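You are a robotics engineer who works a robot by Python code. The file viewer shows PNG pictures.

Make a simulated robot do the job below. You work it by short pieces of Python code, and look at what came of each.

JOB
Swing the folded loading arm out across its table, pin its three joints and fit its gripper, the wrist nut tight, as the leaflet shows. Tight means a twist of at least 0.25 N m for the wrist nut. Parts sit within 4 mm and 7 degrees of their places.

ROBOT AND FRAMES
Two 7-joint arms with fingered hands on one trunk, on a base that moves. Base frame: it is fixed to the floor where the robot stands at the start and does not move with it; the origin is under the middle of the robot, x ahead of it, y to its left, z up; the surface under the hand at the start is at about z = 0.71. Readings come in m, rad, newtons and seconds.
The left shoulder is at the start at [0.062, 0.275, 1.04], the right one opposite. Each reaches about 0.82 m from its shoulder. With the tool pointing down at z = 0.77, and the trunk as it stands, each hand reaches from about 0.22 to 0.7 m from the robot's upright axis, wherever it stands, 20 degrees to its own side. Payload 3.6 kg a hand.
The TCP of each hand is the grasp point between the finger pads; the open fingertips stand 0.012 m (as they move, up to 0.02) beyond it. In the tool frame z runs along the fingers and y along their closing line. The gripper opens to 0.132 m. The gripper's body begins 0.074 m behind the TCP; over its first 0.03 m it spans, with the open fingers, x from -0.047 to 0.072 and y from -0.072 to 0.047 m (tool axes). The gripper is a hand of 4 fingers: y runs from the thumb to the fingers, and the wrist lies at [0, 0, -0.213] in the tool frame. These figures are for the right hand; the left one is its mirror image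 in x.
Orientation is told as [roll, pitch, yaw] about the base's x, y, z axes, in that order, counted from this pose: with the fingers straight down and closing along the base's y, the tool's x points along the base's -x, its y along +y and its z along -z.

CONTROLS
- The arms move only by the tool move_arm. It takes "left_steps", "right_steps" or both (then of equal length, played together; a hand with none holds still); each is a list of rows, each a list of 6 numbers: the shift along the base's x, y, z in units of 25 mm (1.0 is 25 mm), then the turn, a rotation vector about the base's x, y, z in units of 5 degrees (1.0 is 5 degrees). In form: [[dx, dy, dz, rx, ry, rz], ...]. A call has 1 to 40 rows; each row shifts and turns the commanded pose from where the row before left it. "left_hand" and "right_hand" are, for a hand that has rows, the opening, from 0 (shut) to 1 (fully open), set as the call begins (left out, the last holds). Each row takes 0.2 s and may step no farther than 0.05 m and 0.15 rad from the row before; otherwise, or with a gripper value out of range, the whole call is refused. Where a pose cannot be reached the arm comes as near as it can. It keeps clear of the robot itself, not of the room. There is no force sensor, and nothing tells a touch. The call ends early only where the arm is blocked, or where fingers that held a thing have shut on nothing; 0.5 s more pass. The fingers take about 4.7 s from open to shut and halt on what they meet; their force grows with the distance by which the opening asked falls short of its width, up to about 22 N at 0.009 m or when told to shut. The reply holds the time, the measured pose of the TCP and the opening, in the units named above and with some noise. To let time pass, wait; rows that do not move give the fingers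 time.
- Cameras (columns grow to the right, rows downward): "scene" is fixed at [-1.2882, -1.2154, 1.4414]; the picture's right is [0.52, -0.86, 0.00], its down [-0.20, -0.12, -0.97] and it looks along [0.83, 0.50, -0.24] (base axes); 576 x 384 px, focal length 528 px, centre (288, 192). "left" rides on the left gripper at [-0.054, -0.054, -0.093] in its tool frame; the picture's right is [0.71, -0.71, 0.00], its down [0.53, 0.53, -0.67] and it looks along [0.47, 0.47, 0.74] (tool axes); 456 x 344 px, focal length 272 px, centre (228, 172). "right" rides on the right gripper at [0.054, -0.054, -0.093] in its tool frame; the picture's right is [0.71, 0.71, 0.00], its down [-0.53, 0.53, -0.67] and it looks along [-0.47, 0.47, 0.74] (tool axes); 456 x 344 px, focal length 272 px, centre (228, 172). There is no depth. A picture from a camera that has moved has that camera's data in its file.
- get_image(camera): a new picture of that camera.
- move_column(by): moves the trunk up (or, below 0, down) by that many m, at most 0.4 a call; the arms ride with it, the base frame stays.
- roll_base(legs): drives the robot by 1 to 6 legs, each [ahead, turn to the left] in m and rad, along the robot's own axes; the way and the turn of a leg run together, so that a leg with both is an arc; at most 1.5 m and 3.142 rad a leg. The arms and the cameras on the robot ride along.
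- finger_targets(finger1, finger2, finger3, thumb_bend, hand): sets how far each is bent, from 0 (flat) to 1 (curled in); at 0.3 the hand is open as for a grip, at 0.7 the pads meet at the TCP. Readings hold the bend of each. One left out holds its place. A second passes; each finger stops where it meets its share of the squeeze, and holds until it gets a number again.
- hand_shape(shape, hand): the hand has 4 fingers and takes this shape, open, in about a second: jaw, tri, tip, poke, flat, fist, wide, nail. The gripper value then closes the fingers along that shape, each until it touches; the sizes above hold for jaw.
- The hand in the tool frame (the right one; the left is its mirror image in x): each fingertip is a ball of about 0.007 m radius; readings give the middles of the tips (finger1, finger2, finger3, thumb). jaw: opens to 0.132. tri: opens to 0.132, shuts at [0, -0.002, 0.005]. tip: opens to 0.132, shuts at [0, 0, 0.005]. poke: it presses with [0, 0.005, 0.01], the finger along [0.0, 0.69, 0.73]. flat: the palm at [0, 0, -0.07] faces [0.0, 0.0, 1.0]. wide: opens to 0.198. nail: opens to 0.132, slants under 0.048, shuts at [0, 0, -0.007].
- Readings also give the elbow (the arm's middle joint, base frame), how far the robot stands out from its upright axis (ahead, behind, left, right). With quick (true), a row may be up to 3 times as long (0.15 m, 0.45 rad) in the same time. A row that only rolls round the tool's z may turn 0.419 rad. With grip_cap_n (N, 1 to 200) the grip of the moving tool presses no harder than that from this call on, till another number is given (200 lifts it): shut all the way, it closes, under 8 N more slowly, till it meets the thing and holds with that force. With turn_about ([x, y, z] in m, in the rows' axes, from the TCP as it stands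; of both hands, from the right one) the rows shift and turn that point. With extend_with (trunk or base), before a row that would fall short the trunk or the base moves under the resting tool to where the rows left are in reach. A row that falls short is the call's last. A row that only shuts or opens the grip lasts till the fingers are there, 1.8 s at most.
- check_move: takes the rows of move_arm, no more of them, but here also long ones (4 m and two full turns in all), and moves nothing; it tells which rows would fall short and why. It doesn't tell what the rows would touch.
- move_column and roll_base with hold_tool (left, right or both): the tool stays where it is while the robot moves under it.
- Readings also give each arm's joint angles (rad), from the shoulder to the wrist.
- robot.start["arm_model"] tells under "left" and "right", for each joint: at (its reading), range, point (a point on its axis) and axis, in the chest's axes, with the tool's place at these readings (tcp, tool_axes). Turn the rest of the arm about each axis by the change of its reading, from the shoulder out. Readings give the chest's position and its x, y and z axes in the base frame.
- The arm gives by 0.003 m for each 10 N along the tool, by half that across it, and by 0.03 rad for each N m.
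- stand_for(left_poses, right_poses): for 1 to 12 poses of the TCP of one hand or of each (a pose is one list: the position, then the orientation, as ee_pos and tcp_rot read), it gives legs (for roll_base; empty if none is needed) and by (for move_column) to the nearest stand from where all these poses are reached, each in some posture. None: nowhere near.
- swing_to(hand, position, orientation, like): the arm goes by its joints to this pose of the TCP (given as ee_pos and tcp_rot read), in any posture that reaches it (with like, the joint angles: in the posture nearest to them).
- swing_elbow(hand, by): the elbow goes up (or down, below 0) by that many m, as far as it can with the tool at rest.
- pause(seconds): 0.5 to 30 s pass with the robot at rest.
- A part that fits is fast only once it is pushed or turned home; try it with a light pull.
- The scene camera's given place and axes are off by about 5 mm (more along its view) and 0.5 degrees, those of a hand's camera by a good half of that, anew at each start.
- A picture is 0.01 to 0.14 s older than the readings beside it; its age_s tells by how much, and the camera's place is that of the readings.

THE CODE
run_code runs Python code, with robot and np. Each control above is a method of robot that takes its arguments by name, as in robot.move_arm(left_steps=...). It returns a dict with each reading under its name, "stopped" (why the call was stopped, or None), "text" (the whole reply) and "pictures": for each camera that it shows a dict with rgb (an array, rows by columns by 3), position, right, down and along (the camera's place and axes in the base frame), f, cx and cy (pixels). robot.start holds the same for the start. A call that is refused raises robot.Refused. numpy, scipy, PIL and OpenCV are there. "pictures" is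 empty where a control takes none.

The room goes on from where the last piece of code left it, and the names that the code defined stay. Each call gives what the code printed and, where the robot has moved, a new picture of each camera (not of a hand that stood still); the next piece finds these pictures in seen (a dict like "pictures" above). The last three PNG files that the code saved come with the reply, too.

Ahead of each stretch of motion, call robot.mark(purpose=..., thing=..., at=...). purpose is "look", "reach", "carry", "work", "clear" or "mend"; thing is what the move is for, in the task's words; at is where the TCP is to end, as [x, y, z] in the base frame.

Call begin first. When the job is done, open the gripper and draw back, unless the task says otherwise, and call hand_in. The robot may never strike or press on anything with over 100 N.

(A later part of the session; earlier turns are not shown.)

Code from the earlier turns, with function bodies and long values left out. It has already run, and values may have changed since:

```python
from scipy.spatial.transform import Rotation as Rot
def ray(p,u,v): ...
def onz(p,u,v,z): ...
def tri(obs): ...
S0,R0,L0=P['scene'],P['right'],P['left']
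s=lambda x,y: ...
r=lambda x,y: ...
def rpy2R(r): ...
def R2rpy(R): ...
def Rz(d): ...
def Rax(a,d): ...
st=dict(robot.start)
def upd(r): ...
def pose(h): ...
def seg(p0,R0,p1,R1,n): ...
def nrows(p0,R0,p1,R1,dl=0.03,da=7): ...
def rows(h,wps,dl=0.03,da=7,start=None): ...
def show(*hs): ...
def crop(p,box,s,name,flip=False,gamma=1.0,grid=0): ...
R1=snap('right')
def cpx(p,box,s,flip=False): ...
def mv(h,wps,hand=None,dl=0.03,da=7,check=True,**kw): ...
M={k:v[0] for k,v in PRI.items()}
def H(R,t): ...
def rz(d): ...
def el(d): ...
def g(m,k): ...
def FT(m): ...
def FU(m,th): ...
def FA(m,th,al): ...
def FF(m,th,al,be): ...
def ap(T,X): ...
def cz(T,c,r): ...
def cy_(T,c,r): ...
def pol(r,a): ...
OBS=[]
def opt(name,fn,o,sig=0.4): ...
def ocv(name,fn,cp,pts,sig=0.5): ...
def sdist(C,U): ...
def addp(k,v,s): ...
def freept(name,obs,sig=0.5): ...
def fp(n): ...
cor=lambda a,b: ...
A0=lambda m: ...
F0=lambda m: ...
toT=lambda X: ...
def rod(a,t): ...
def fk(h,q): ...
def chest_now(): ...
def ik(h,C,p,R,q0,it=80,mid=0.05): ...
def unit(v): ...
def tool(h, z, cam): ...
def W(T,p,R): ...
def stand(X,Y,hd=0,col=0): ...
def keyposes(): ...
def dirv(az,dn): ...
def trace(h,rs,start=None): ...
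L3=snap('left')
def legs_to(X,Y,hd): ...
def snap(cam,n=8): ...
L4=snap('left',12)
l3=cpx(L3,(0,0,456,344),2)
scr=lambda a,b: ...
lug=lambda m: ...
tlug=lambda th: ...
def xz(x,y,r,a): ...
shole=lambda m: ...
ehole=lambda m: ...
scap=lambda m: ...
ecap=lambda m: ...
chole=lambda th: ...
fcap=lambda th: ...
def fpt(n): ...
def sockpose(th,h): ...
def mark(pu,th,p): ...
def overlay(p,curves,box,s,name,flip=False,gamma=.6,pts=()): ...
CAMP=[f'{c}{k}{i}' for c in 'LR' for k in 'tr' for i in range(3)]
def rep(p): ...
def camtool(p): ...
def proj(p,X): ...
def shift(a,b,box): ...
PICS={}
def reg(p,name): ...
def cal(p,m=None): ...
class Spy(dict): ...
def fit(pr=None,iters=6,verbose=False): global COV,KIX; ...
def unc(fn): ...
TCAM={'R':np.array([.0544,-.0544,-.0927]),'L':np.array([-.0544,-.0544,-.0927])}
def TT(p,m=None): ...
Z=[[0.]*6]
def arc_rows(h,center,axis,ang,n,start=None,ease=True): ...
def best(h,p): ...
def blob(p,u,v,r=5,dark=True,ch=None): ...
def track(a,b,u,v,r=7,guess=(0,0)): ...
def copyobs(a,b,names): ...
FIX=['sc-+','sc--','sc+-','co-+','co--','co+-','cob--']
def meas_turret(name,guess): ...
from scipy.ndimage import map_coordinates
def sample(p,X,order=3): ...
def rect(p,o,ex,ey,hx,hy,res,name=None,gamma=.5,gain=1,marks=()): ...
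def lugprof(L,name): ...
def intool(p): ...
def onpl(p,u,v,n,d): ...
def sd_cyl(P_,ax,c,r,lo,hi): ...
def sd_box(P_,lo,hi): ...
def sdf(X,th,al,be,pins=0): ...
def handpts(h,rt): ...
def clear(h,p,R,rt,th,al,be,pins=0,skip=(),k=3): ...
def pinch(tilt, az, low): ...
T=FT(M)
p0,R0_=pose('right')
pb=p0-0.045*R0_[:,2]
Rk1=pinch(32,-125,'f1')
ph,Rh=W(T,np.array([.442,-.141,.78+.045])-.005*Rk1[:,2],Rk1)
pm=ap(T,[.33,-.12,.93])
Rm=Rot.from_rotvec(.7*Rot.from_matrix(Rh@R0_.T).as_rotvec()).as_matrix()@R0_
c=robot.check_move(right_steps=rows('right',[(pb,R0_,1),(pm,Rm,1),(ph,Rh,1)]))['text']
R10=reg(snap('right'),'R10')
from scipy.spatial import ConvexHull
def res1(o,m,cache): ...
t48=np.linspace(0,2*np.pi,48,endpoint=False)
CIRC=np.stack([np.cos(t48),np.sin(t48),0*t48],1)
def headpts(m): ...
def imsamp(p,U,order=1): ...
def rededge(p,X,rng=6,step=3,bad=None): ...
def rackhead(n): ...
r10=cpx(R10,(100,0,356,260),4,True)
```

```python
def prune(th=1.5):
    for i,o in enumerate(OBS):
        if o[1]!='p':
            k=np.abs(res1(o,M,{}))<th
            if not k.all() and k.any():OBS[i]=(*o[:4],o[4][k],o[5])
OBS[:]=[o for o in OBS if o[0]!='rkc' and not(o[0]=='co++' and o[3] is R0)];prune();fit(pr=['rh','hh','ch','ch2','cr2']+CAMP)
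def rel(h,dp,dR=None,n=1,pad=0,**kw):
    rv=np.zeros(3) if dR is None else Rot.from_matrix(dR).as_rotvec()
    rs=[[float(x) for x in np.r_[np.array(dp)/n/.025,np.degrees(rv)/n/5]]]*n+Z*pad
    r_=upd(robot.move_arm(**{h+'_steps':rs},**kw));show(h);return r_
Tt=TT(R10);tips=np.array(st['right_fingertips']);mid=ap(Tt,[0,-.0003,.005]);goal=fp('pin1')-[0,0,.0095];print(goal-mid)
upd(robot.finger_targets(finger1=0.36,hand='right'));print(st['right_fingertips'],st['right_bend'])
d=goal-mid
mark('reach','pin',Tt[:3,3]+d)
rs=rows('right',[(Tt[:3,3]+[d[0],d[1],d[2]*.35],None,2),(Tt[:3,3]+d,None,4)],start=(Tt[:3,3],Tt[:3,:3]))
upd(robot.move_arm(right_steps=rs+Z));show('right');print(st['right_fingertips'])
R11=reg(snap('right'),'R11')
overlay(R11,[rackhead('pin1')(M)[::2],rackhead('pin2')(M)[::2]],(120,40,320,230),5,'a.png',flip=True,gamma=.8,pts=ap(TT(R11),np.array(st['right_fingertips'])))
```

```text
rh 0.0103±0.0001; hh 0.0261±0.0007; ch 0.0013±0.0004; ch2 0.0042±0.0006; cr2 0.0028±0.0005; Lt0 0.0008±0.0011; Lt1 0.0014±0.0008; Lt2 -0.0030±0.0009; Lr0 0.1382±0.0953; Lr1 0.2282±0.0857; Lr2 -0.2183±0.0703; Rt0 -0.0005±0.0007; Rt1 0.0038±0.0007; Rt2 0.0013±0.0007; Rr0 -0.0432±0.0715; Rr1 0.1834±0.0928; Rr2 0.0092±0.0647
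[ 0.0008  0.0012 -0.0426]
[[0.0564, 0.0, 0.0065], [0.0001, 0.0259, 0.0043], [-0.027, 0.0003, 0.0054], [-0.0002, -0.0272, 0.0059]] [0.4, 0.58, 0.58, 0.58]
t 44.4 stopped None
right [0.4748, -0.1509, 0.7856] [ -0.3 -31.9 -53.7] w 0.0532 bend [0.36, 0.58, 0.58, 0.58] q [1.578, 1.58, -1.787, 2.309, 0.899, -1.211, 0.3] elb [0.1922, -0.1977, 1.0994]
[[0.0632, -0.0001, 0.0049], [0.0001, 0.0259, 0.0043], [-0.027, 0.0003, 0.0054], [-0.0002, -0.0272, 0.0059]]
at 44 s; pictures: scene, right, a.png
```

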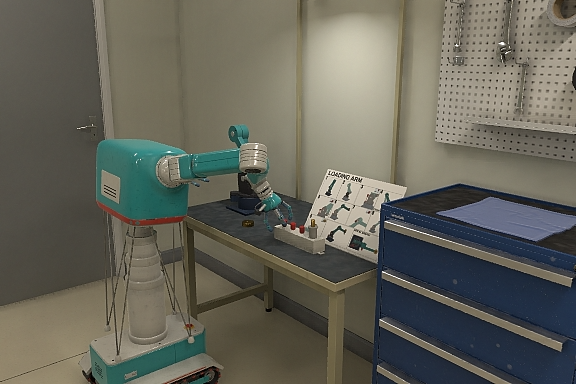

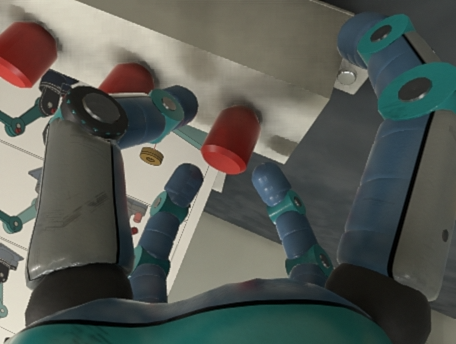

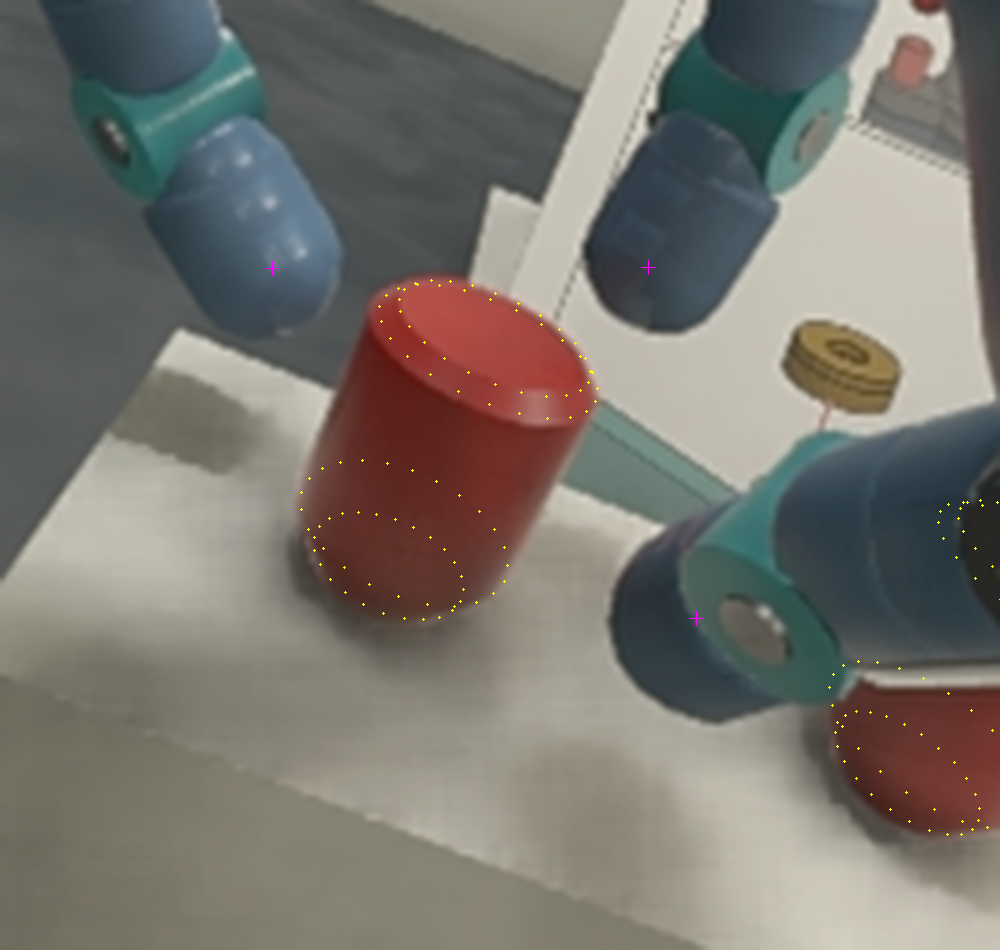

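```python
for n in '13':
    U=rededge(R11,rackhead('pin'+n)(M),rng=6,step=5);print(len(U));OBS.append(('pin'+n,'h',rackhead('pin'+n),R11,U,.5))
r11=cpx(R11,(120,40,320,230),5,True);opt('rkc2',fpt('rkc2'),r11(177,326),.6)
ocv('rim',lambda m:cz(H(np.eye(3),fpt('pin1')(m)),[0,0,-m['ch']],m['rh']),r11,[(385,348),(420,385),(470,413),(520,427),(570,424)],.6)
fit(pr=[]);prune();fit(pr=['rh','hh','ch','ch2','cr2']+CAMP);rep(R11);rep(R10)
print(unc(lambda m:ap(np.linalg.inv(TT(R11,m)),fpt('pin1')(m)-[0,0,.0095])))
q=intool(R11)
print('balls on x=0:',onpl(q,*r11(268,264)[1:],[1,0,0],0),onpl(q,*r11(710,622)[1:],[1,0,0],0))
for n in('pin1','pin2','pin3','rkc2'):print(n,toT(fp(n)))
```

```text
40
32

rh 0.0105±0.0000; hh 0.0280±0.0003; ch 0.0019±0.0002; ch2 0.0060±0.0002; cr2 0.0043±0.0002; Lt0 0.0009±0.0010; Lt1 0.0014±0.0008; Lt2 -0.0029±0.0009; Lr0 0.1423±0.0951; Lr1 0.2404±0.0854; Lr2 -0.2014±0.0694; Rt0 -0.0008±0.0006; Rt1 0.0037±0.0007; Rt2 0.0014±0.0007; Rr0 -0.0377±0.0681; Rr1 0.2294±0.0911; Rr2 0.0354±0.0623
pin1 0.44 | pin3 0.27 | rkc2 [ 0.06 -0.14] | rim 1.28
pin1 0.58 | pin2 0.36 | pin3 0.42
(array([0.0004, 0.0001, 0.0046]), array([0.0005, 0.0005, 0.0007]))
balls on x=0: [0.     0.0266 0.0044] [ 0.     -0.0287  0.0045]
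pin1 [ 0.4393 -0.1397  0.7909]
pin2 [ 0.4935 -0.1397  0.7908]
pin3 [ 0.548  -0.1392  0.7905]
rkc2 [ 0.4095 -0.1113  0.7641]
at 44 s; pictures: none, as the robot has not moved
```

```python
upd(robot.finger_targets(finger2=0.72,thumb_bend=0.72,hand='right'));print(st['right_fingertips'],st['right_bend'])
upd(robot.pause(seconds=0.7));show('right');print(st['right_fingertips'])
R12=reg(snap('right'),'R12')
overlay(R12,[rackhead('pin1')(M)[::2]],(120,40,320,230),5,'a.png',flip=True,gamma=.8,pts=ap(TT(R12),np.array(st['right_fingertips'])))
```

```text
[[0.0632, -0.0001, 0.0049], [0.0007, 0.0194, 0.0091], [-0.027, 0.0003, 0.0054], [0.0004, -0.0098, 0.0078]] [0.36, 0.6, 0.58, 0.7]
t 46.4 stopped None
right [0.4708, -0.1515, 0.7862] [ -0.6 -31.9 -54. ] w 0.0483 bend [0.36, 0.59, 0.58, 0.7] q [1.576, 1.587, -1.789, 2.311, 0.899, -1.215, 0.298] elb [0.1872, -0.1985, 1.1006]
[[0.0632, -0.0001, 0.0049], [0.0007, 0.0218, 0.0094], [-0.027, 0.0003, 0.0054], [0.0001, -0.008, 0.0057]]
at 46 s; pictures: scene, right, a.png
```

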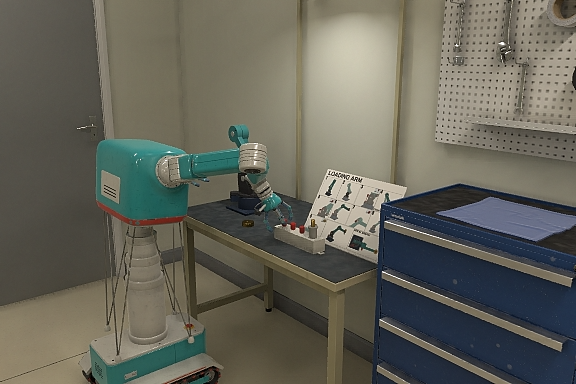

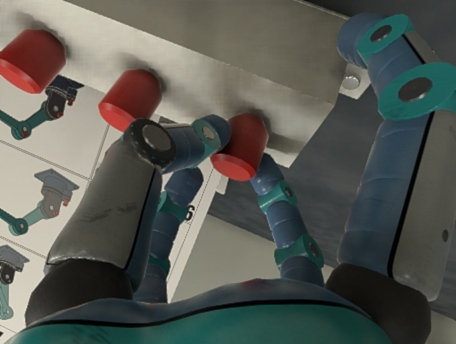

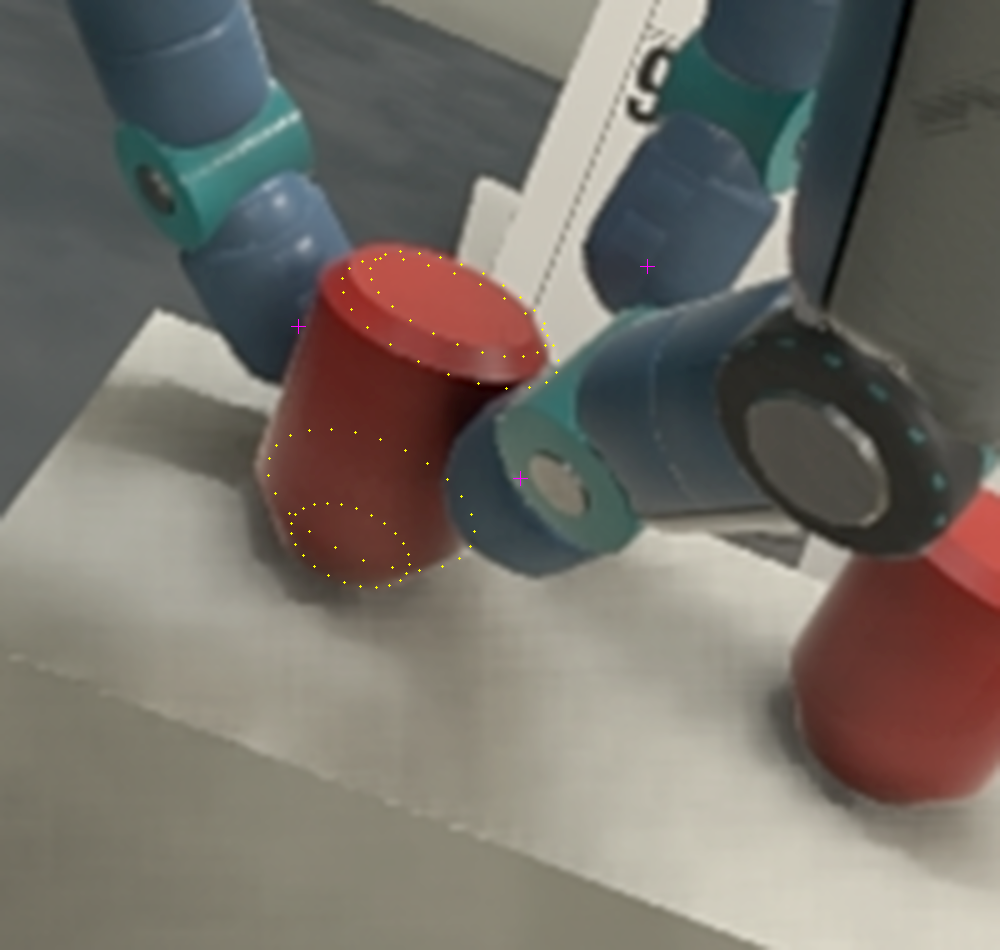

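```python
mark('mend','pin',pose('right')[0])
upd(robot.finger_targets(thumb_bend=0.66,hand='right'));print(st['right_fingertips'],st['right_bend'])
upd(robot.pause(seconds=0.7));show('right');print(st['right_fingertips'])
R13=reg(snap('right'),'R13')
overlay(R13,[rackhead('pin1')(M)[::2]],(120,40,320,230),5,'a.png',flip=True,gamma=.8,pts=ap(TT(R13),np.array(st['right_fingertips'])))
print(TT(R11)[:3,3],TT(R12)[:3,3],TT(R13)[:3,3])
```

```text
[[0.0632, -0.0001, 0.0049], [0.0007, 0.0218, 0.0094], [-0.027, 0.0003, 0.0054], [-0.0001, -0.0144, 0.006]] [0.36, 0.59, 0.58, 0.66]
t 48.3 stopped None
right [0.4735, -0.1503, 0.7863] [ -0.4 -31.9 -53.7] w 0.049 bend [0.36, 0.59, 0.58, 0.66] q [1.578, 1.581, -1.787, 2.309, 0.899, -1.211, 0.3] elb [0.1903, -0.1968, 1.101]
[[0.0632, -0.0001, 0.0049], [0.0007, 0.0218, 0.0094], [-0.027, 0.0003, 0.0054], [-0.0002, -0.0131, 0.005]]
[ 0.4748 -0.1499  0.7856] [ 0.4706 -0.1521  0.7855] [ 0.4733 -0.15    0.7845]
at 48 s; pictures: scene, a.png
```

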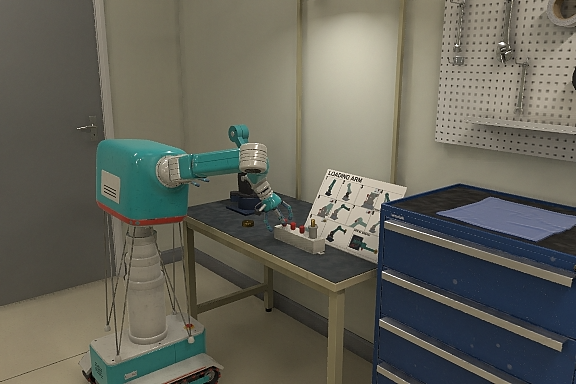

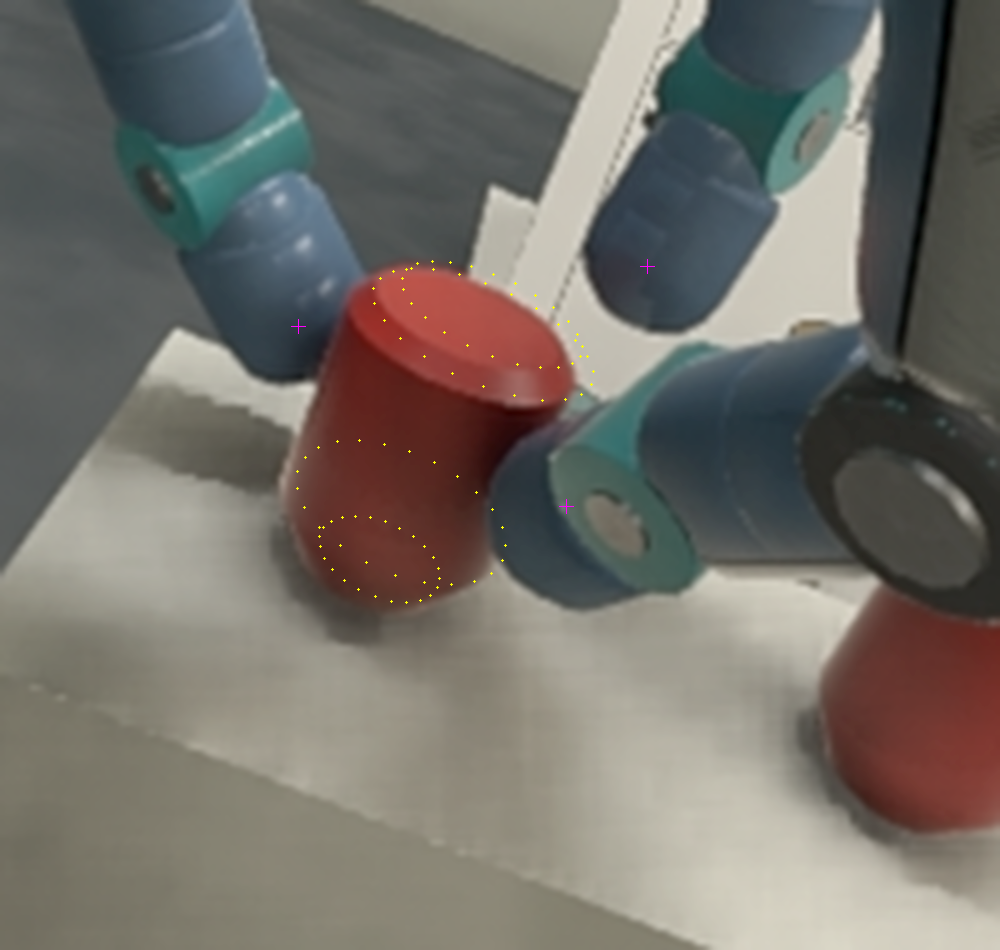

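```python
upd(robot.finger_targets(finger2=0.665,hand='right'));print(st['right_fingertips'],st['right_bend'])
upd(robot.pause(seconds=0.7));show('right');print(st['right_fingertips'])
R13=reg(snap('right'),'R13')
overlay(R13,[rackhead('pin1')(M)[::2]],(120,40,320,230),5,'a.png',flip=True,gamma=.8,pts=ap(TT(R13),np.array(st['right_fingertips'])))
print(TT(R11)[:3,3],TT(R12)[:3,3],TT(R13)[:3,3],shift(R11,R13,(325,55,365,100)))
```

```text
[[0.0632, -0.0001, 0.0049], [0.0007, 0.0153, 0.0059], [-0.027, 0.0003, 0.0054], [0.0, -0.0146, 0.005]] [0.36, 0.64, 0.58, 0.64]
t 50.1 stopped None
right [0.4739, -0.15, 0.7863] [ -0.3 -31.9 -53.8] w 0.049 bend [0.36, 0.63, 0.58, 0.65] q [1.578, 1.581, -1.787, 2.309, 0.899, -1.211, 0.3] elb [0.1903, -0.1968, 1.101]
[[0.0632, -0.0001, 0.0049], [0.0003, 0.0165, 0.007], [-0.027, 0.0003, 0.0054], [0.0, -0.0135, 0.0047]]
[ 0.4748 -0.1499  0.7856] [ 0.4706 -0.1521  0.7855] [ 0.4737 -0.1497  0.7844] [ 0.1074 -0.1138]
at 50 s; pictures: scene, a.png
```

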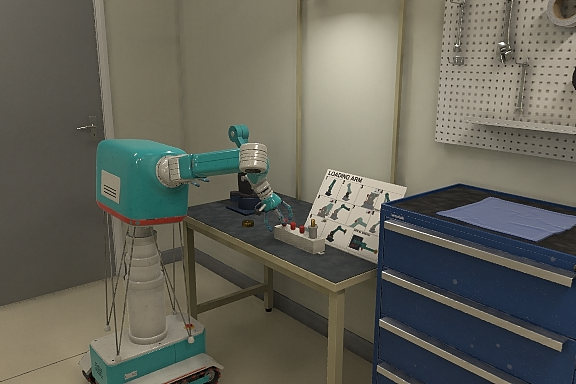

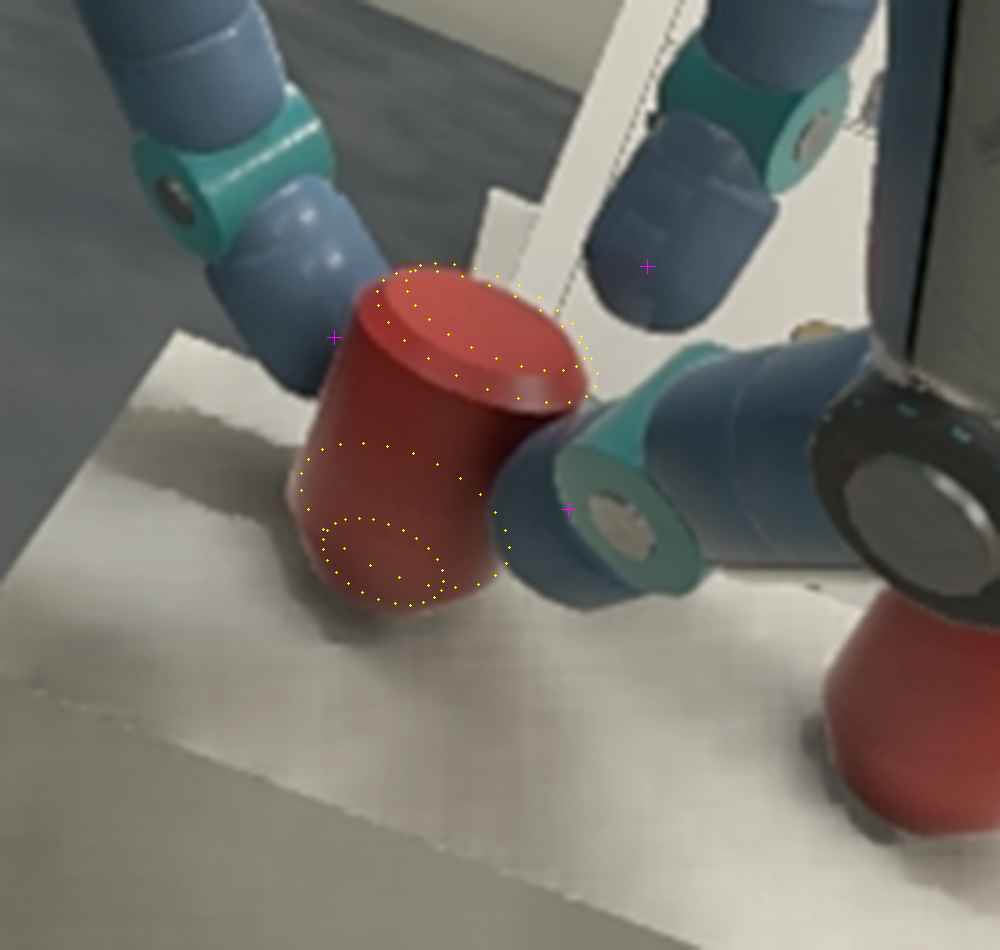

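```python
mark('carry','pin',pose('right')[0]+[0,0,.07])
rel('right',[0,0,.07],n=8);print(st['right_fingertips'])
R14=reg(snap('right'),'R14')
crop(R14,(170,20,330,200),6,'a.png',flip=True,gamma=.8)
```

```text
t 52.2 stopped None
right [0.4752, -0.1487, 0.8571] [ -0.3 -31.9 -53.8] w 0.049 bend [0.36, 0.63, 0.58, 0.65] q [1.712, 1.672, -1.682, 2.335, 1.119, -1.309, 0.148] elb [0.1622, -0.1918, 1.1225]
[[0.0632, -0.0001, 0.0049], [0.0003, 0.0165, 0.007], [-0.027, 0.0003, 0.0054], [0.0, -0.0135, 0.0047]]
at 52 s; pictures: scene, right, a.png
```

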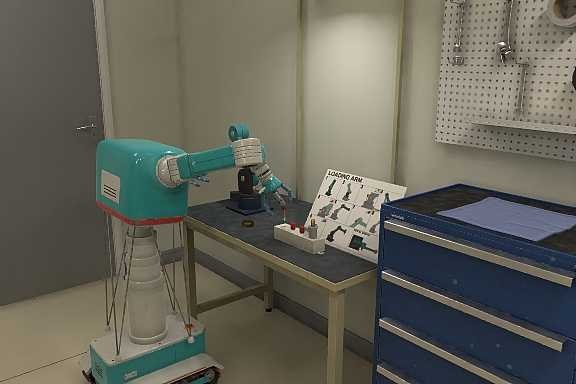

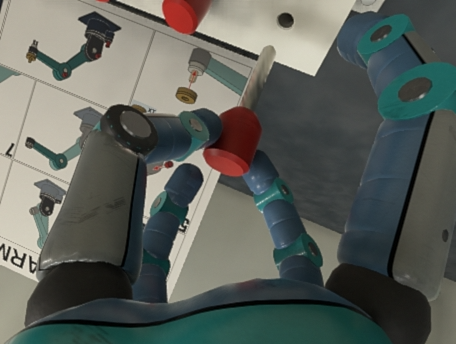

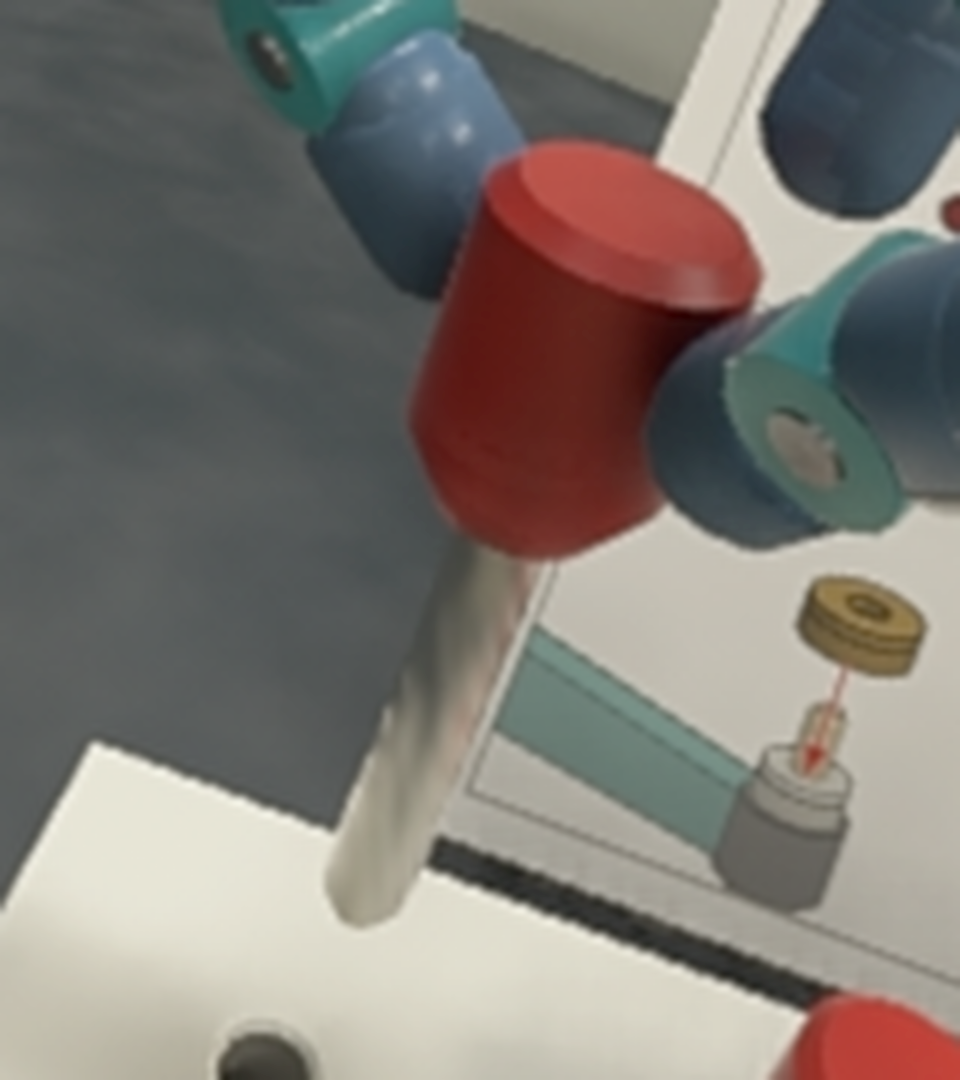

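```python
addp('rsh',.004,.001);addp('lsh',.044,.008);addp('tch',.003,.002);addp('tcr',.0015,.001)
def shaftpts(m):
    L=m['hh']+m['lsh'];return np.vstack([CIRC*r_+[0,0,z] for r_,z in((m['rsh'],-m['hh']+.01),(m['rsh'],-L+m['tch']),(m['rsh']-m['tcr'],-L))])
GR={}
def newgrip(k,Tp,sp=.002,sa=4):
    GR[k]=Tp
    for i in range(3):addp(f'_{k}t{i}',0,sp)
    for i in range(2):addp(f'_{k}r{i}',0,sa)
def GP(m,k): return GR[k]@H(Rot.from_rotvec(np.radians([m[f'_{k}r0'],m[f'_{k}r1'],0])).as_matrix(),[m[f'_{k}t{i}'] for i in range(3)])
def pinW(P_,k): return lambda m:TT(P_,m)@GP(m,k)
def addhead(view,P_,k,rng=6,step=4,bad=None,sig=.5):
    fn=lambda m:ap(pinW(P_,k)(m),headpts(m));U=rededge(view,fn(M),rng=rng,step=step,bad=bad);print('head pts',len(U))
    if len(U)>3:OBS.append(('head'+k,'h',fn,view,U,sig))
def ohull(name,fn,cp,pts,sig=.5):
    a=[cp(*q) for q in pts];OBS.append((name,'h',fn,a[0][0],np.array([x[1:] for x in a]),sig))
newgrip('g1',np.linalg.inv(TT(R13))@H(np.eye(3),fp('pin1')))
r14=cpx(R14,(170,20,330,200),6,True)
addhead(R14,R14,'g1')
ohull('headm',lambda m:ap(pinW(R14,'g1')(m),headpts(m)),r14,[(486,183),(462,250),(437,322),(412,400),(425,475)])
ocv('rim',lambda m:cz(pinW(R14,'g1')(m),[0,0,-m['ch']],m['rh']),r14,[(500,232),(550,273),(620,302),(690,313),(740,305)])
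ohull('shaft',lambda m:ap(pinW(R14,'g1')(m),shaftpts(m)),r14,[(430,612),(390,705),(350,803),(326,870),(332,910),(360,928),(398,914),(420,866),(470,748),(520,632),(545,572)])
opt('rkc2',fpt('rkc2'),r14(92,741),.6);addp('zrk',.7635,.002)
opt('rkhole',lambda m:np.r_[fpt('pin1')(m)[:2],m['zrk']],blob(R14,286,20,r=10),.8)
fit(pr=[]);prune();fit(pr=['rh','hh','ch','ch2','cr2','rsh','lsh','tch','tcr','zrk']+[f'_g1{a}' for a in('t0','t1','t2','r0','r1')]);rep(R14)
tipf=lambda P_,k:(lambda m:ap(pinW(P_,k)(m),[0,0,-m['hh']-m['lsh']]))
print(unc(lambda m:ap(np.linalg.inv(FT(m)),tipf(R14,'g1')(m))),unc(lambda m:np.degrees(FT(m)[:3,:3].T@pinW(R14,'g1')(m)[:3,2])))
```

```text
head pts 36

rh 0.0104±0.0000; hh 0.0279±0.0002; ch 0.0017±0.0002; ch2 0.0060±0.0002; cr2 0.0042±0.0002; rsh 0.0039±0.0001; lsh 0.0478±0.0013; tch 0.0026±0.0012; tcr 0.0011±0.0007; zrk 0.7614±0.0010; _g1t0 -0.0023±0.0006; _g1t1 0.0024±0.0006; _g1t2 0.0000±0.0006; _g1r0 -3.6998±0.2389; _g1r1 -1.4007±0.4629
headg1 0.36 | headm 0.24 | rim 0.26 | shaft 0.4 | rkc2 [-0.16  0.13] | rkhole [0.38 0.5 ]
(array([ 0.4408, -0.1392,  0.7868]), array([0.0006, 0.0011, 0.0014])) (array([-3.0519, -2.4776, 57.1608]), array([0.1502, 0.5014, 0.0249]))
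at 52 s; pictures: none, as the robot has not moved
```

```python
T=FT(M);G1=GP(M,'g1');Lp=M['hh']+M['lsh']
def pin1pose(az,ztip):
    # pin upright over the lug hole; az = azimuth of the wrist in the table frame
    zt=-(G1[:3,:3].T@[0,0,1.]);a0=np.degrees(np.arctan2(zt[1],zt[0]))
    Tp=H(rz(M['psi']+az-a0),tlug('th10')(M)+[0,0,ztip+Lp])@np.linalg.inv(G1);return Tp[:3,3],Tp[:3,:3]
for az in(-85,-80,-75,-70,-65):print(az,clear('right',*pin1pose(az,-M['lsh']),[.063,.017,.027,.014],0,110,-45),clear('right',*pin1pose(az,.012),[.063,.017,.027,.014],0,110,-45,k=2))
AZ1=-74
ph,Rh=pin1pose(AZ1,.012);pm=ph+T[:3,:3]@[.03,-.05,.003]
wps=[(pm,Rh),(ph,Rh,4)]
print(min(clear('right',p,R,[.063,.017,.027,.014],0,110,-45,k=1)[0] for p,R in trace('right',rows('right',wps))))
print(toT(ap(H(pose('left')[1],pose('left')[0]),st['left_fingertips'])),toT(ph))
mark('carry','pin',ph)
mv('right',wps)
upd(robot.pause(seconds=0.5))
R15=reg(snap('right'),'R15');L15=reg(snap('left',10),'L15')
crop(R15,(190,0,330,180),6,'a.png',flip=True,gamma=.6)
crop(L15,(215,0,305,130),8,'b.png',gamma=.6)
```

```text
-85 [(-1.4, 'cheek', 'f3p'), (8.6, 'lug', 'thd'), (11.2, 'col', 'thd')] [(4.6, 'cheek', 'f3d'), (13.3, 'upper', 'f3p')]
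-80 [(0.3, 'cheek', 'f3p'), (8.6, 'lug', 'thd'), (10.9, 'col', 'thd')] [(6.8, 'cheek', 'f3d'), (14.0, 'cap', 'thm')]
-75 [(2.0, 'cheek', 'f3p'), (8.6, 'lug', 'thd'), (10.6, 'col', 'thd')] [(7.1, 'cheek', 'thd'), (12.2, 'cap', 'thm')]
-70 [(3.6, 'cheek', 'f3p'), (8.6, 'lug', 'thd'), (10.3, 'col', 'thd')] [(5.8, 'cheek', 'thm'), (10.7, 'cap', 'thm')]
-65 [(3.1, 'cheek', 'thm'), (6.8, 'cap', 'thp'), (8.6, 'lug', 'thd')] [(3.1, 'cheek', 'thm'), (9.6, 'cap', 'thm')]
(4.8, 'cheek', 'f3d')
[[-0.2574 -0.0715  0.9212]
 [-0.2571 -0.0726  0.8184]
 [-0.2037 -0.1604  0.8178]
 [-0.2032 -0.1605  0.9205]] [-0.0558 -0.0562  0.8775]
t 56.7 stopped None
right [0.7187, 0.2882, 0.8768] [  0.8 -28.   -5.7] w 0.049 bend [0.36, 0.63, 0.58, 0.65] q [1.913, 0.344, -1.477, 1.463, 1.354, -1.244, -0.232] elb [0.4688, 0.0497, 1.1063]
at 57 s; pictures: scene, right, a.png, b.png
```

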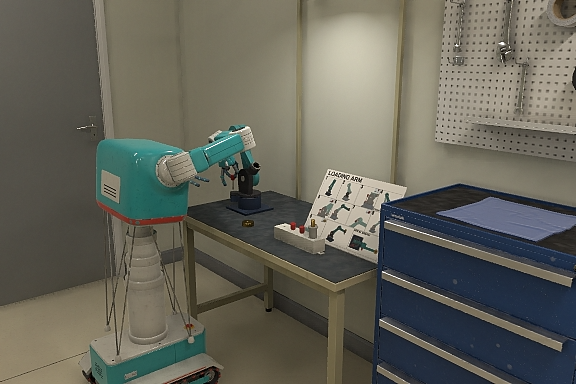

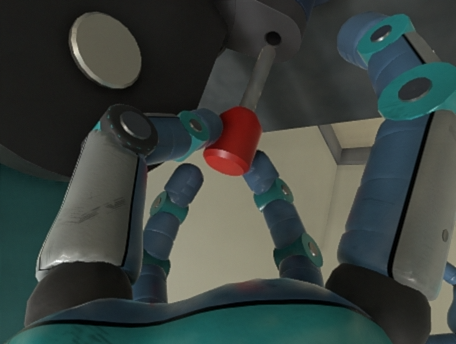

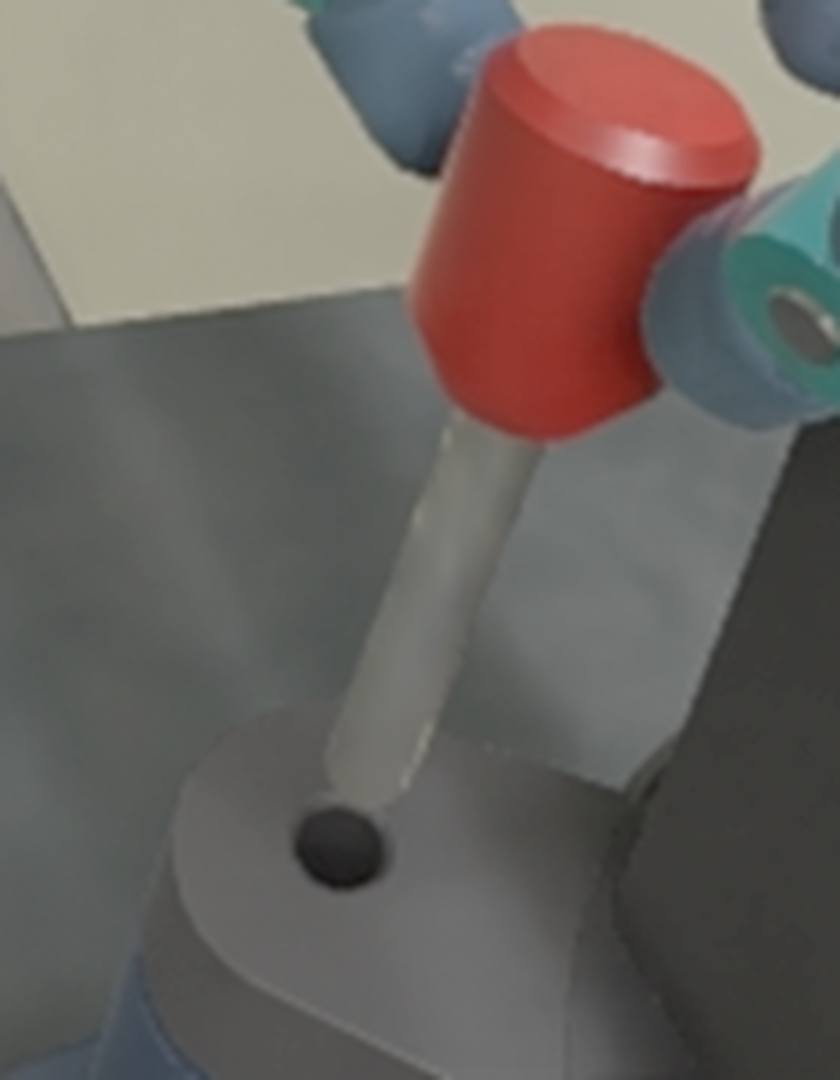

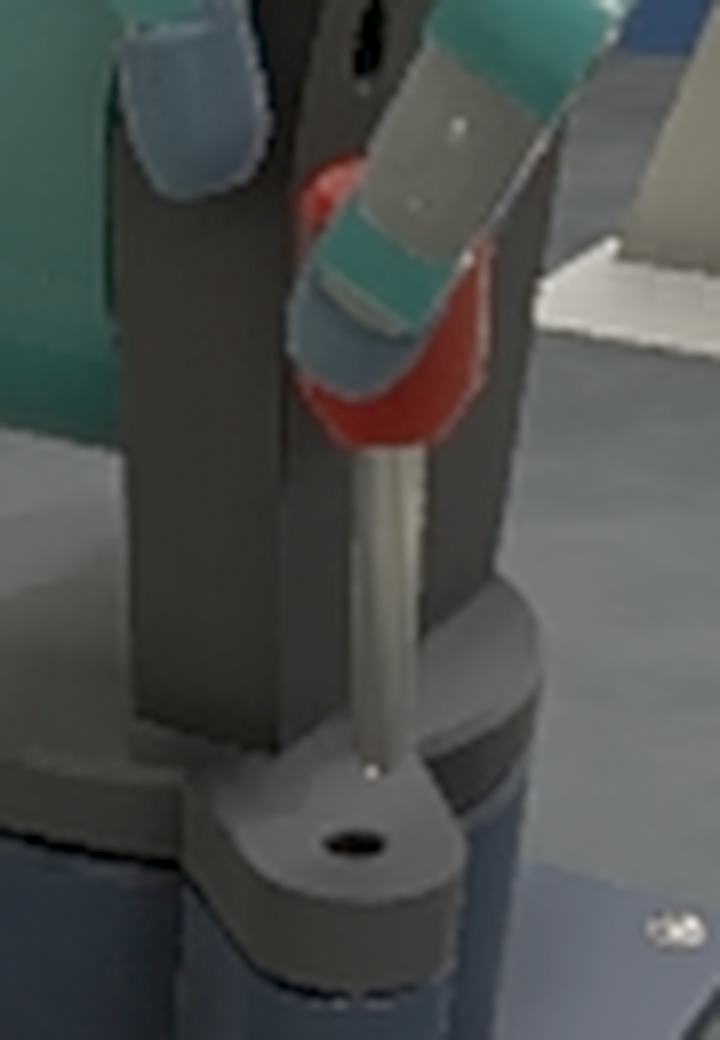

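```python
r15=cpx(R15,(190,0,330,180),6,True);l15=cpx(L15,(215,0,305,130),8)
for o in list(OBS):
    if o[3] is L4 and o[0] in FIX:
        t=track(L4,L15,*o[4]);print(o[0],np.array(t[1:])-o[4],end='; ');opt(o[0],o[2],t,o[5])
addhead(R15,R15,'g1')
ohull('headm',lambda m:ap(pinW(R15,'g1')(m),headpts(m)),r15,[(484,68),(460,135),(435,208),(410,285),(425,358)])
ohull('shaft',lambda m:ap(pinW(R15,'g1')(m),shaftpts(m)),r15,[(445,432),(412,520),(370,630),(327,750),(335,790),(402,795),(432,735),(465,650),(505,545),(540,460)])
ohull('shaft',lambda m:ap(pinW(R15,'g1')(m),shaftpts(m)),l15,[(354,480),(353,600),(351,700),(428,480),(423,600),(417,730),(378,781)])
ohull('headm',lambda m:ap(pinW(R15,'g1')(m),headpts(m)),l15,[(299,215),(318,175),(350,158),(493,270),(490,340),(465,410),(420,447),(385,451),(345,444),(318,415)])
opt('tlug',tlug('th10'),blob(*r15(340,848),r=9),.3);opt('tlug',tlug('th10'),blob(*l15(354,844)),.2)
def circedge(p,C,rng=5,step=6,sign=1):
    U=proj(cal(p),C);c0=U[:-1].mean(0);out=[]
    for i in range(0,len(U)-1,step):
        d=unit(U[i+1]-U[i-1 if i else -2]);n=np.array([d[1],-d[0]]);n*=np.sign(n@(U[i]-c0));ts=np.arange(-rng,rng,.1);Q=U[i]+ts[:,None]*n
        if Q.min()<1 or Q[:,0].max()>455:continue
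        gr=-sign*np.gradient(imsamp(p,Q,3).mean(1));out.append(Q[gr.argmax()])
    return np.array(out)
addp('capc',.001,.001)
def cappts(F,y,sg=-1): return lambda m:ap(F(m),np.vstack([CIRC[:,[0,2,1]]*r_+[0,m[y]+sg*h_,0] for r_,h_ in((m['rcap'],0),(m['rcap'],m['cap']-m['capc']),(m['rcap']-m['capc'],m['cap']))]))
fc=cappts(lambda m:FA(m,'th10',0),'yc')
fit(pr=[]);prune();fit(pr=['cx','cy','psi','th10','rsh','lsh','zt']+CAMP+[f'_g1{a}' for a in('t0','t1','t2','r0','r1')]);rep(R15);rep(L15)
print('tip-hole',unc(lambda m:FT(m)[:3,:3].T@(tipf(R15,'g1')(m)-tlug('th10')(m))),'tilt',unc(lambda m:np.degrees(FT(m)[:3,:3].T@pinW(R15,'g1')(m)[:3,2])))
overlay(R15,[fc(M)[::2],ap(pinW(R15,'g1')(M),shaftpts(M))[::2]],(60,0,310,130),5,'a.png',flip=True,pts=[tlug('th10')(M)])
overlay(L15,[ap(pinW(R15,'g1')(M),headpts(M))[::2],ap(pinW(R15,'g1')(M),shaftpts(M))[::2]],(215,0,305,130),8,'b.png',pts=[tlug('th10')(M)])
```

```text
sc-+ [0.0422 0.0564]; sc-- [-0.012  -0.1672]; sc+- [-0.0739  0.0691]; co-+ [0.053  0.0031]; co-- [-0.0519 -0.0589]; co+- [ 0.2402 -0.5986]; cob-- [-0.1417  0.1488]; head pts 37

cx 0.7538±0.0006; cy 0.2166±0.0004; psi -109.3418±0.0978; th10 0.2892±0.2617; rsh 0.0040±0.0001; lsh 0.0459±0.0007; zt 0.7963±0.0005; Lt0 0.0005±0.0009; Lt1 0.0007±0.0007; Lt2 -0.0026±0.0008; Lr0 0.0874±0.0867; Lr1 0.2317±0.0792; Lr2 -0.1913±0.0674; Rt0 -0.0003±0.0005; Rt1 0.0036±0.0006; Rt2 0.0018±0.0006; Rr0 -0.0471±0.0600; Rr1 0.1564±0.0716; Rr2 0.0416±0.0604; _g1t0 -0.0012±0.0005; _g1t1 0.0023±0.0005; _g1t2 -0.0005±0.0005; _g1r0 -3.1222±0.1734; _g1r1 0.1450±0.3228
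headg1 0.29 | headm 0.31 | shaft 0.23 | tlug [-0.02  0.04]
sc-+ [-0.06  0.21] | sc-- [ 0.01 -0.08] | sc+- [ 0.21 -0.04] | co-+ [-0.19 -0.05] | co-- [ 0.19 -0.12] | co+- [-0.25 -0.05] | cob-- [ 0.21 -0.06] | shaft 0.78 | headm 0.77 | tlug [-0.01 -0.02]
tip-hole (array([ 0.0007, -0.0013,  0.0112]), array([0.0003, 0.0003, 0.0007])) tilt (array([-1.2549,  1.0679, 57.2721]), array([0.2591, 0.2629, 0.01  ]))
at 57 s; pictures: a.png, b.png
```

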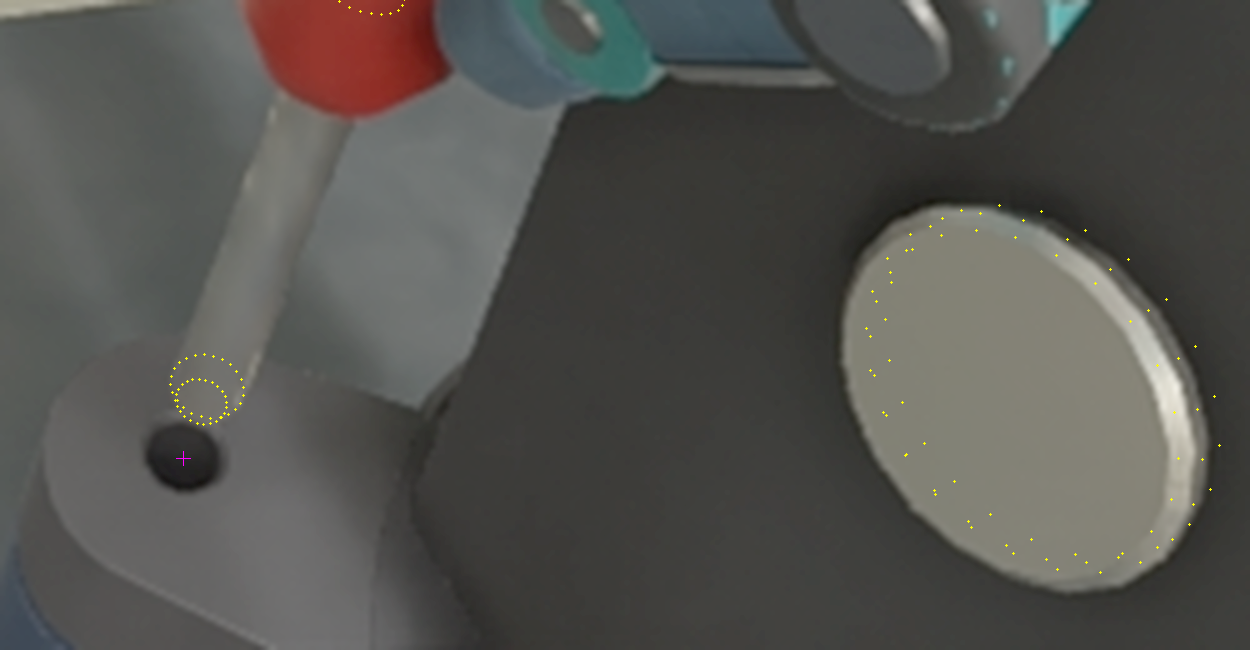

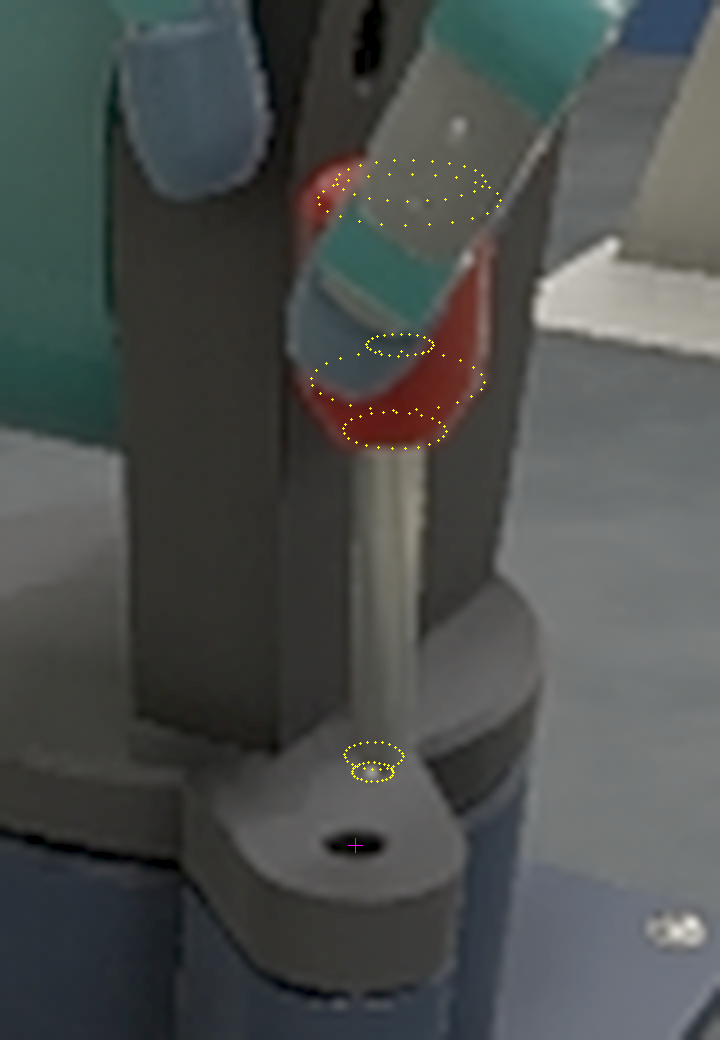

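```python
OBS[:]=[o for o in OBS if not(o[3] is L15 and o[0] in('shaft','headm')) and o[0]!='rim']
OBS[:]=[(*o[:5],1.2) if (o[0].startswith('head') or o[0].startswith('pin')) and o[1]=='h' else o for o in OBS]
ohull('shaft',lambda m:ap(pinW(R15,'g1')(m),shaftpts(m)),l15,[(354,480),(353,600),(351,700),(428,480),(423,600),(417,730),(378,781)],.3)
ohull('headm',lambda m:ap(pinW(R15,'g1')(m),headpts(m)),l15,[(299,215),(318,175),(350,158),(493,270),(490,340),(465,410),(420,447),(385,451),(345,444),(318,415)],.4)
r15c=cpx(R15,(60,0,310,130),5,True)
ohull('fcap',fc,r15c,[(950,204),(890,224),(855,270),(841,335),(855,420),(900,500),(975,562),(1070,592),(1150,573),(1195,520),(1209,440),(1192,360),(1140,280),(1050,220)],.6)
fit(pr=['cx','cy','psi','th10','rh','hh','rsh','lsh','zt','rcap','cap','yc','zs']+CAMP+[f'_g1{a}' for a in('t0','t1','t2','r0','r1')],iters=12);rep(R15);rep(L15)
for o in OBS:
    if o[3] is L15 and o[1]=='h':print(np.round(res1(o,M,{}),2))
print('tip-hole',unc(lambda m:FT(m)[:3,:3].T@(tipf(R15,'g1')(m)-tlug('th10')(m))),'tilt',unc(lambda m:np.degrees(FT(m)[:3,:3].T@pinW(R15,'g1')(m)[:3,2])))
print({k:np.round([M[f'_{k}t{i}']*1000 for i in range(3)],1).tolist() for k in PICS})
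overlay(L15,[ap(pinW(R15,'g1')(M),headpts(M))[::2],ap(pinW(R15,'g1')(M),shaftpts(M))[::2]],(215,0,305,130),8,'b.png',pts=[tlug('th10')(M)])
```

```text
cx 0.7540±0.0006; cy 0.2166±0.0004; psi -109.3222±0.0996; th10 0.1244±0.2473; rh 0.0106±0.0001; hh 0.0283±0.0004; rsh 0.0041±0.0001; lsh 0.0464±0.0006; zt 0.7963±0.0005; rcap 0.0130±0.0001; cap 0.0035±0.0003; yc -0.0357±0.0003; zs 0.8702±0.0005; Lt0 0.0002±0.0009; Lt1 0.0007±0.0008; Lt2 -0.0030±0.0009; Lr0 0.0708±0.0856; Lr1 0.2434±0.0803; Lr2 -0.2254±0.0697; Rt0 -0.0003±0.0005; Rt1 0.0045±0.0006; Rt2 0.0006±0.0006; Rr0 -0.0147±0.0607; Rr1 0.1200±0.0731; Rr2 -0.0131±0.0630; _g1t0 0.0008±0.0006; _g1t1 0.0016±0.0006; _g1t2 -0.0004±0.0006; _g1r0 -2.3018±0.1748; _g1r1 2.1834±0.2963
headg1 0.25 | headm 0.41 | shaft 0.22 | tlug [-0.05 -0.02] | fcap 0.42
sc-+ [-0.04  0.19] | sc-- [ 0.1  -0.01] | sc+- [ 0.28 -0.  ] | co-+ [-0.16 -0.06] | co-- [ 0.27 -0.04] | co+- [-0.18  0.  ] | cob-- [ 0.29 -0.01] | tlug [0.   0.03] | shaft 0.46 | headm 0.58
[-0.39 -0.25 -0.28 -0.68 -0.63 -0.5  -0.25]
[-0.81 -0.52 -0.5  -0.77 -0.88 -0.45 -0.13 -0.14 -0.32 -0.68]
tip-hole (array([ 0.0015, -0.0022,  0.0111]), array([0.0003, 0.0002, 0.0006])) tilt (array([-2.8388,  2.5803, 57.1672]), array([0.2508, 0.2348, 0.0207]))
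{'R0': [-0.2, -0.3, 0.0], 'R1': [0.0, -0.1, 0.1], 'R2': [0.1, -0.0, -0.0], 'R3': [-0.1, 0.4, -0.1], 'R4': [0.1, -0.2, -0.2], 'R5': [-0.2, -0.6, -0.2], 'L1': [-0.5, 0.4, 0.3], 'L3': [-0.2, -0.0, -0.1], 'L4': [-0.3, 0.7, -0.7], 'L7': [0.1, -0.2, -0.2], 'L8': [0.2, 0.0, 0.1], 'L9': [0.2, 0.0, 0.1], 'R10': [0.3, 0.2, 0.0], 'L10': [0.2, -0.1, -0.1], 'R11': [-0.4, 0.0, -0.1], 'R12': [0.0, 0.0, 0.0], 'R13': [0.0, 0.0, 0.0], 'R14': [0.5, 0.2, 0.3], 'R15': [-0.4, 0.2, 0.2], 'L15': [0.4, -0.6, 0.8]}
at 57 s; pictures: b.png
```

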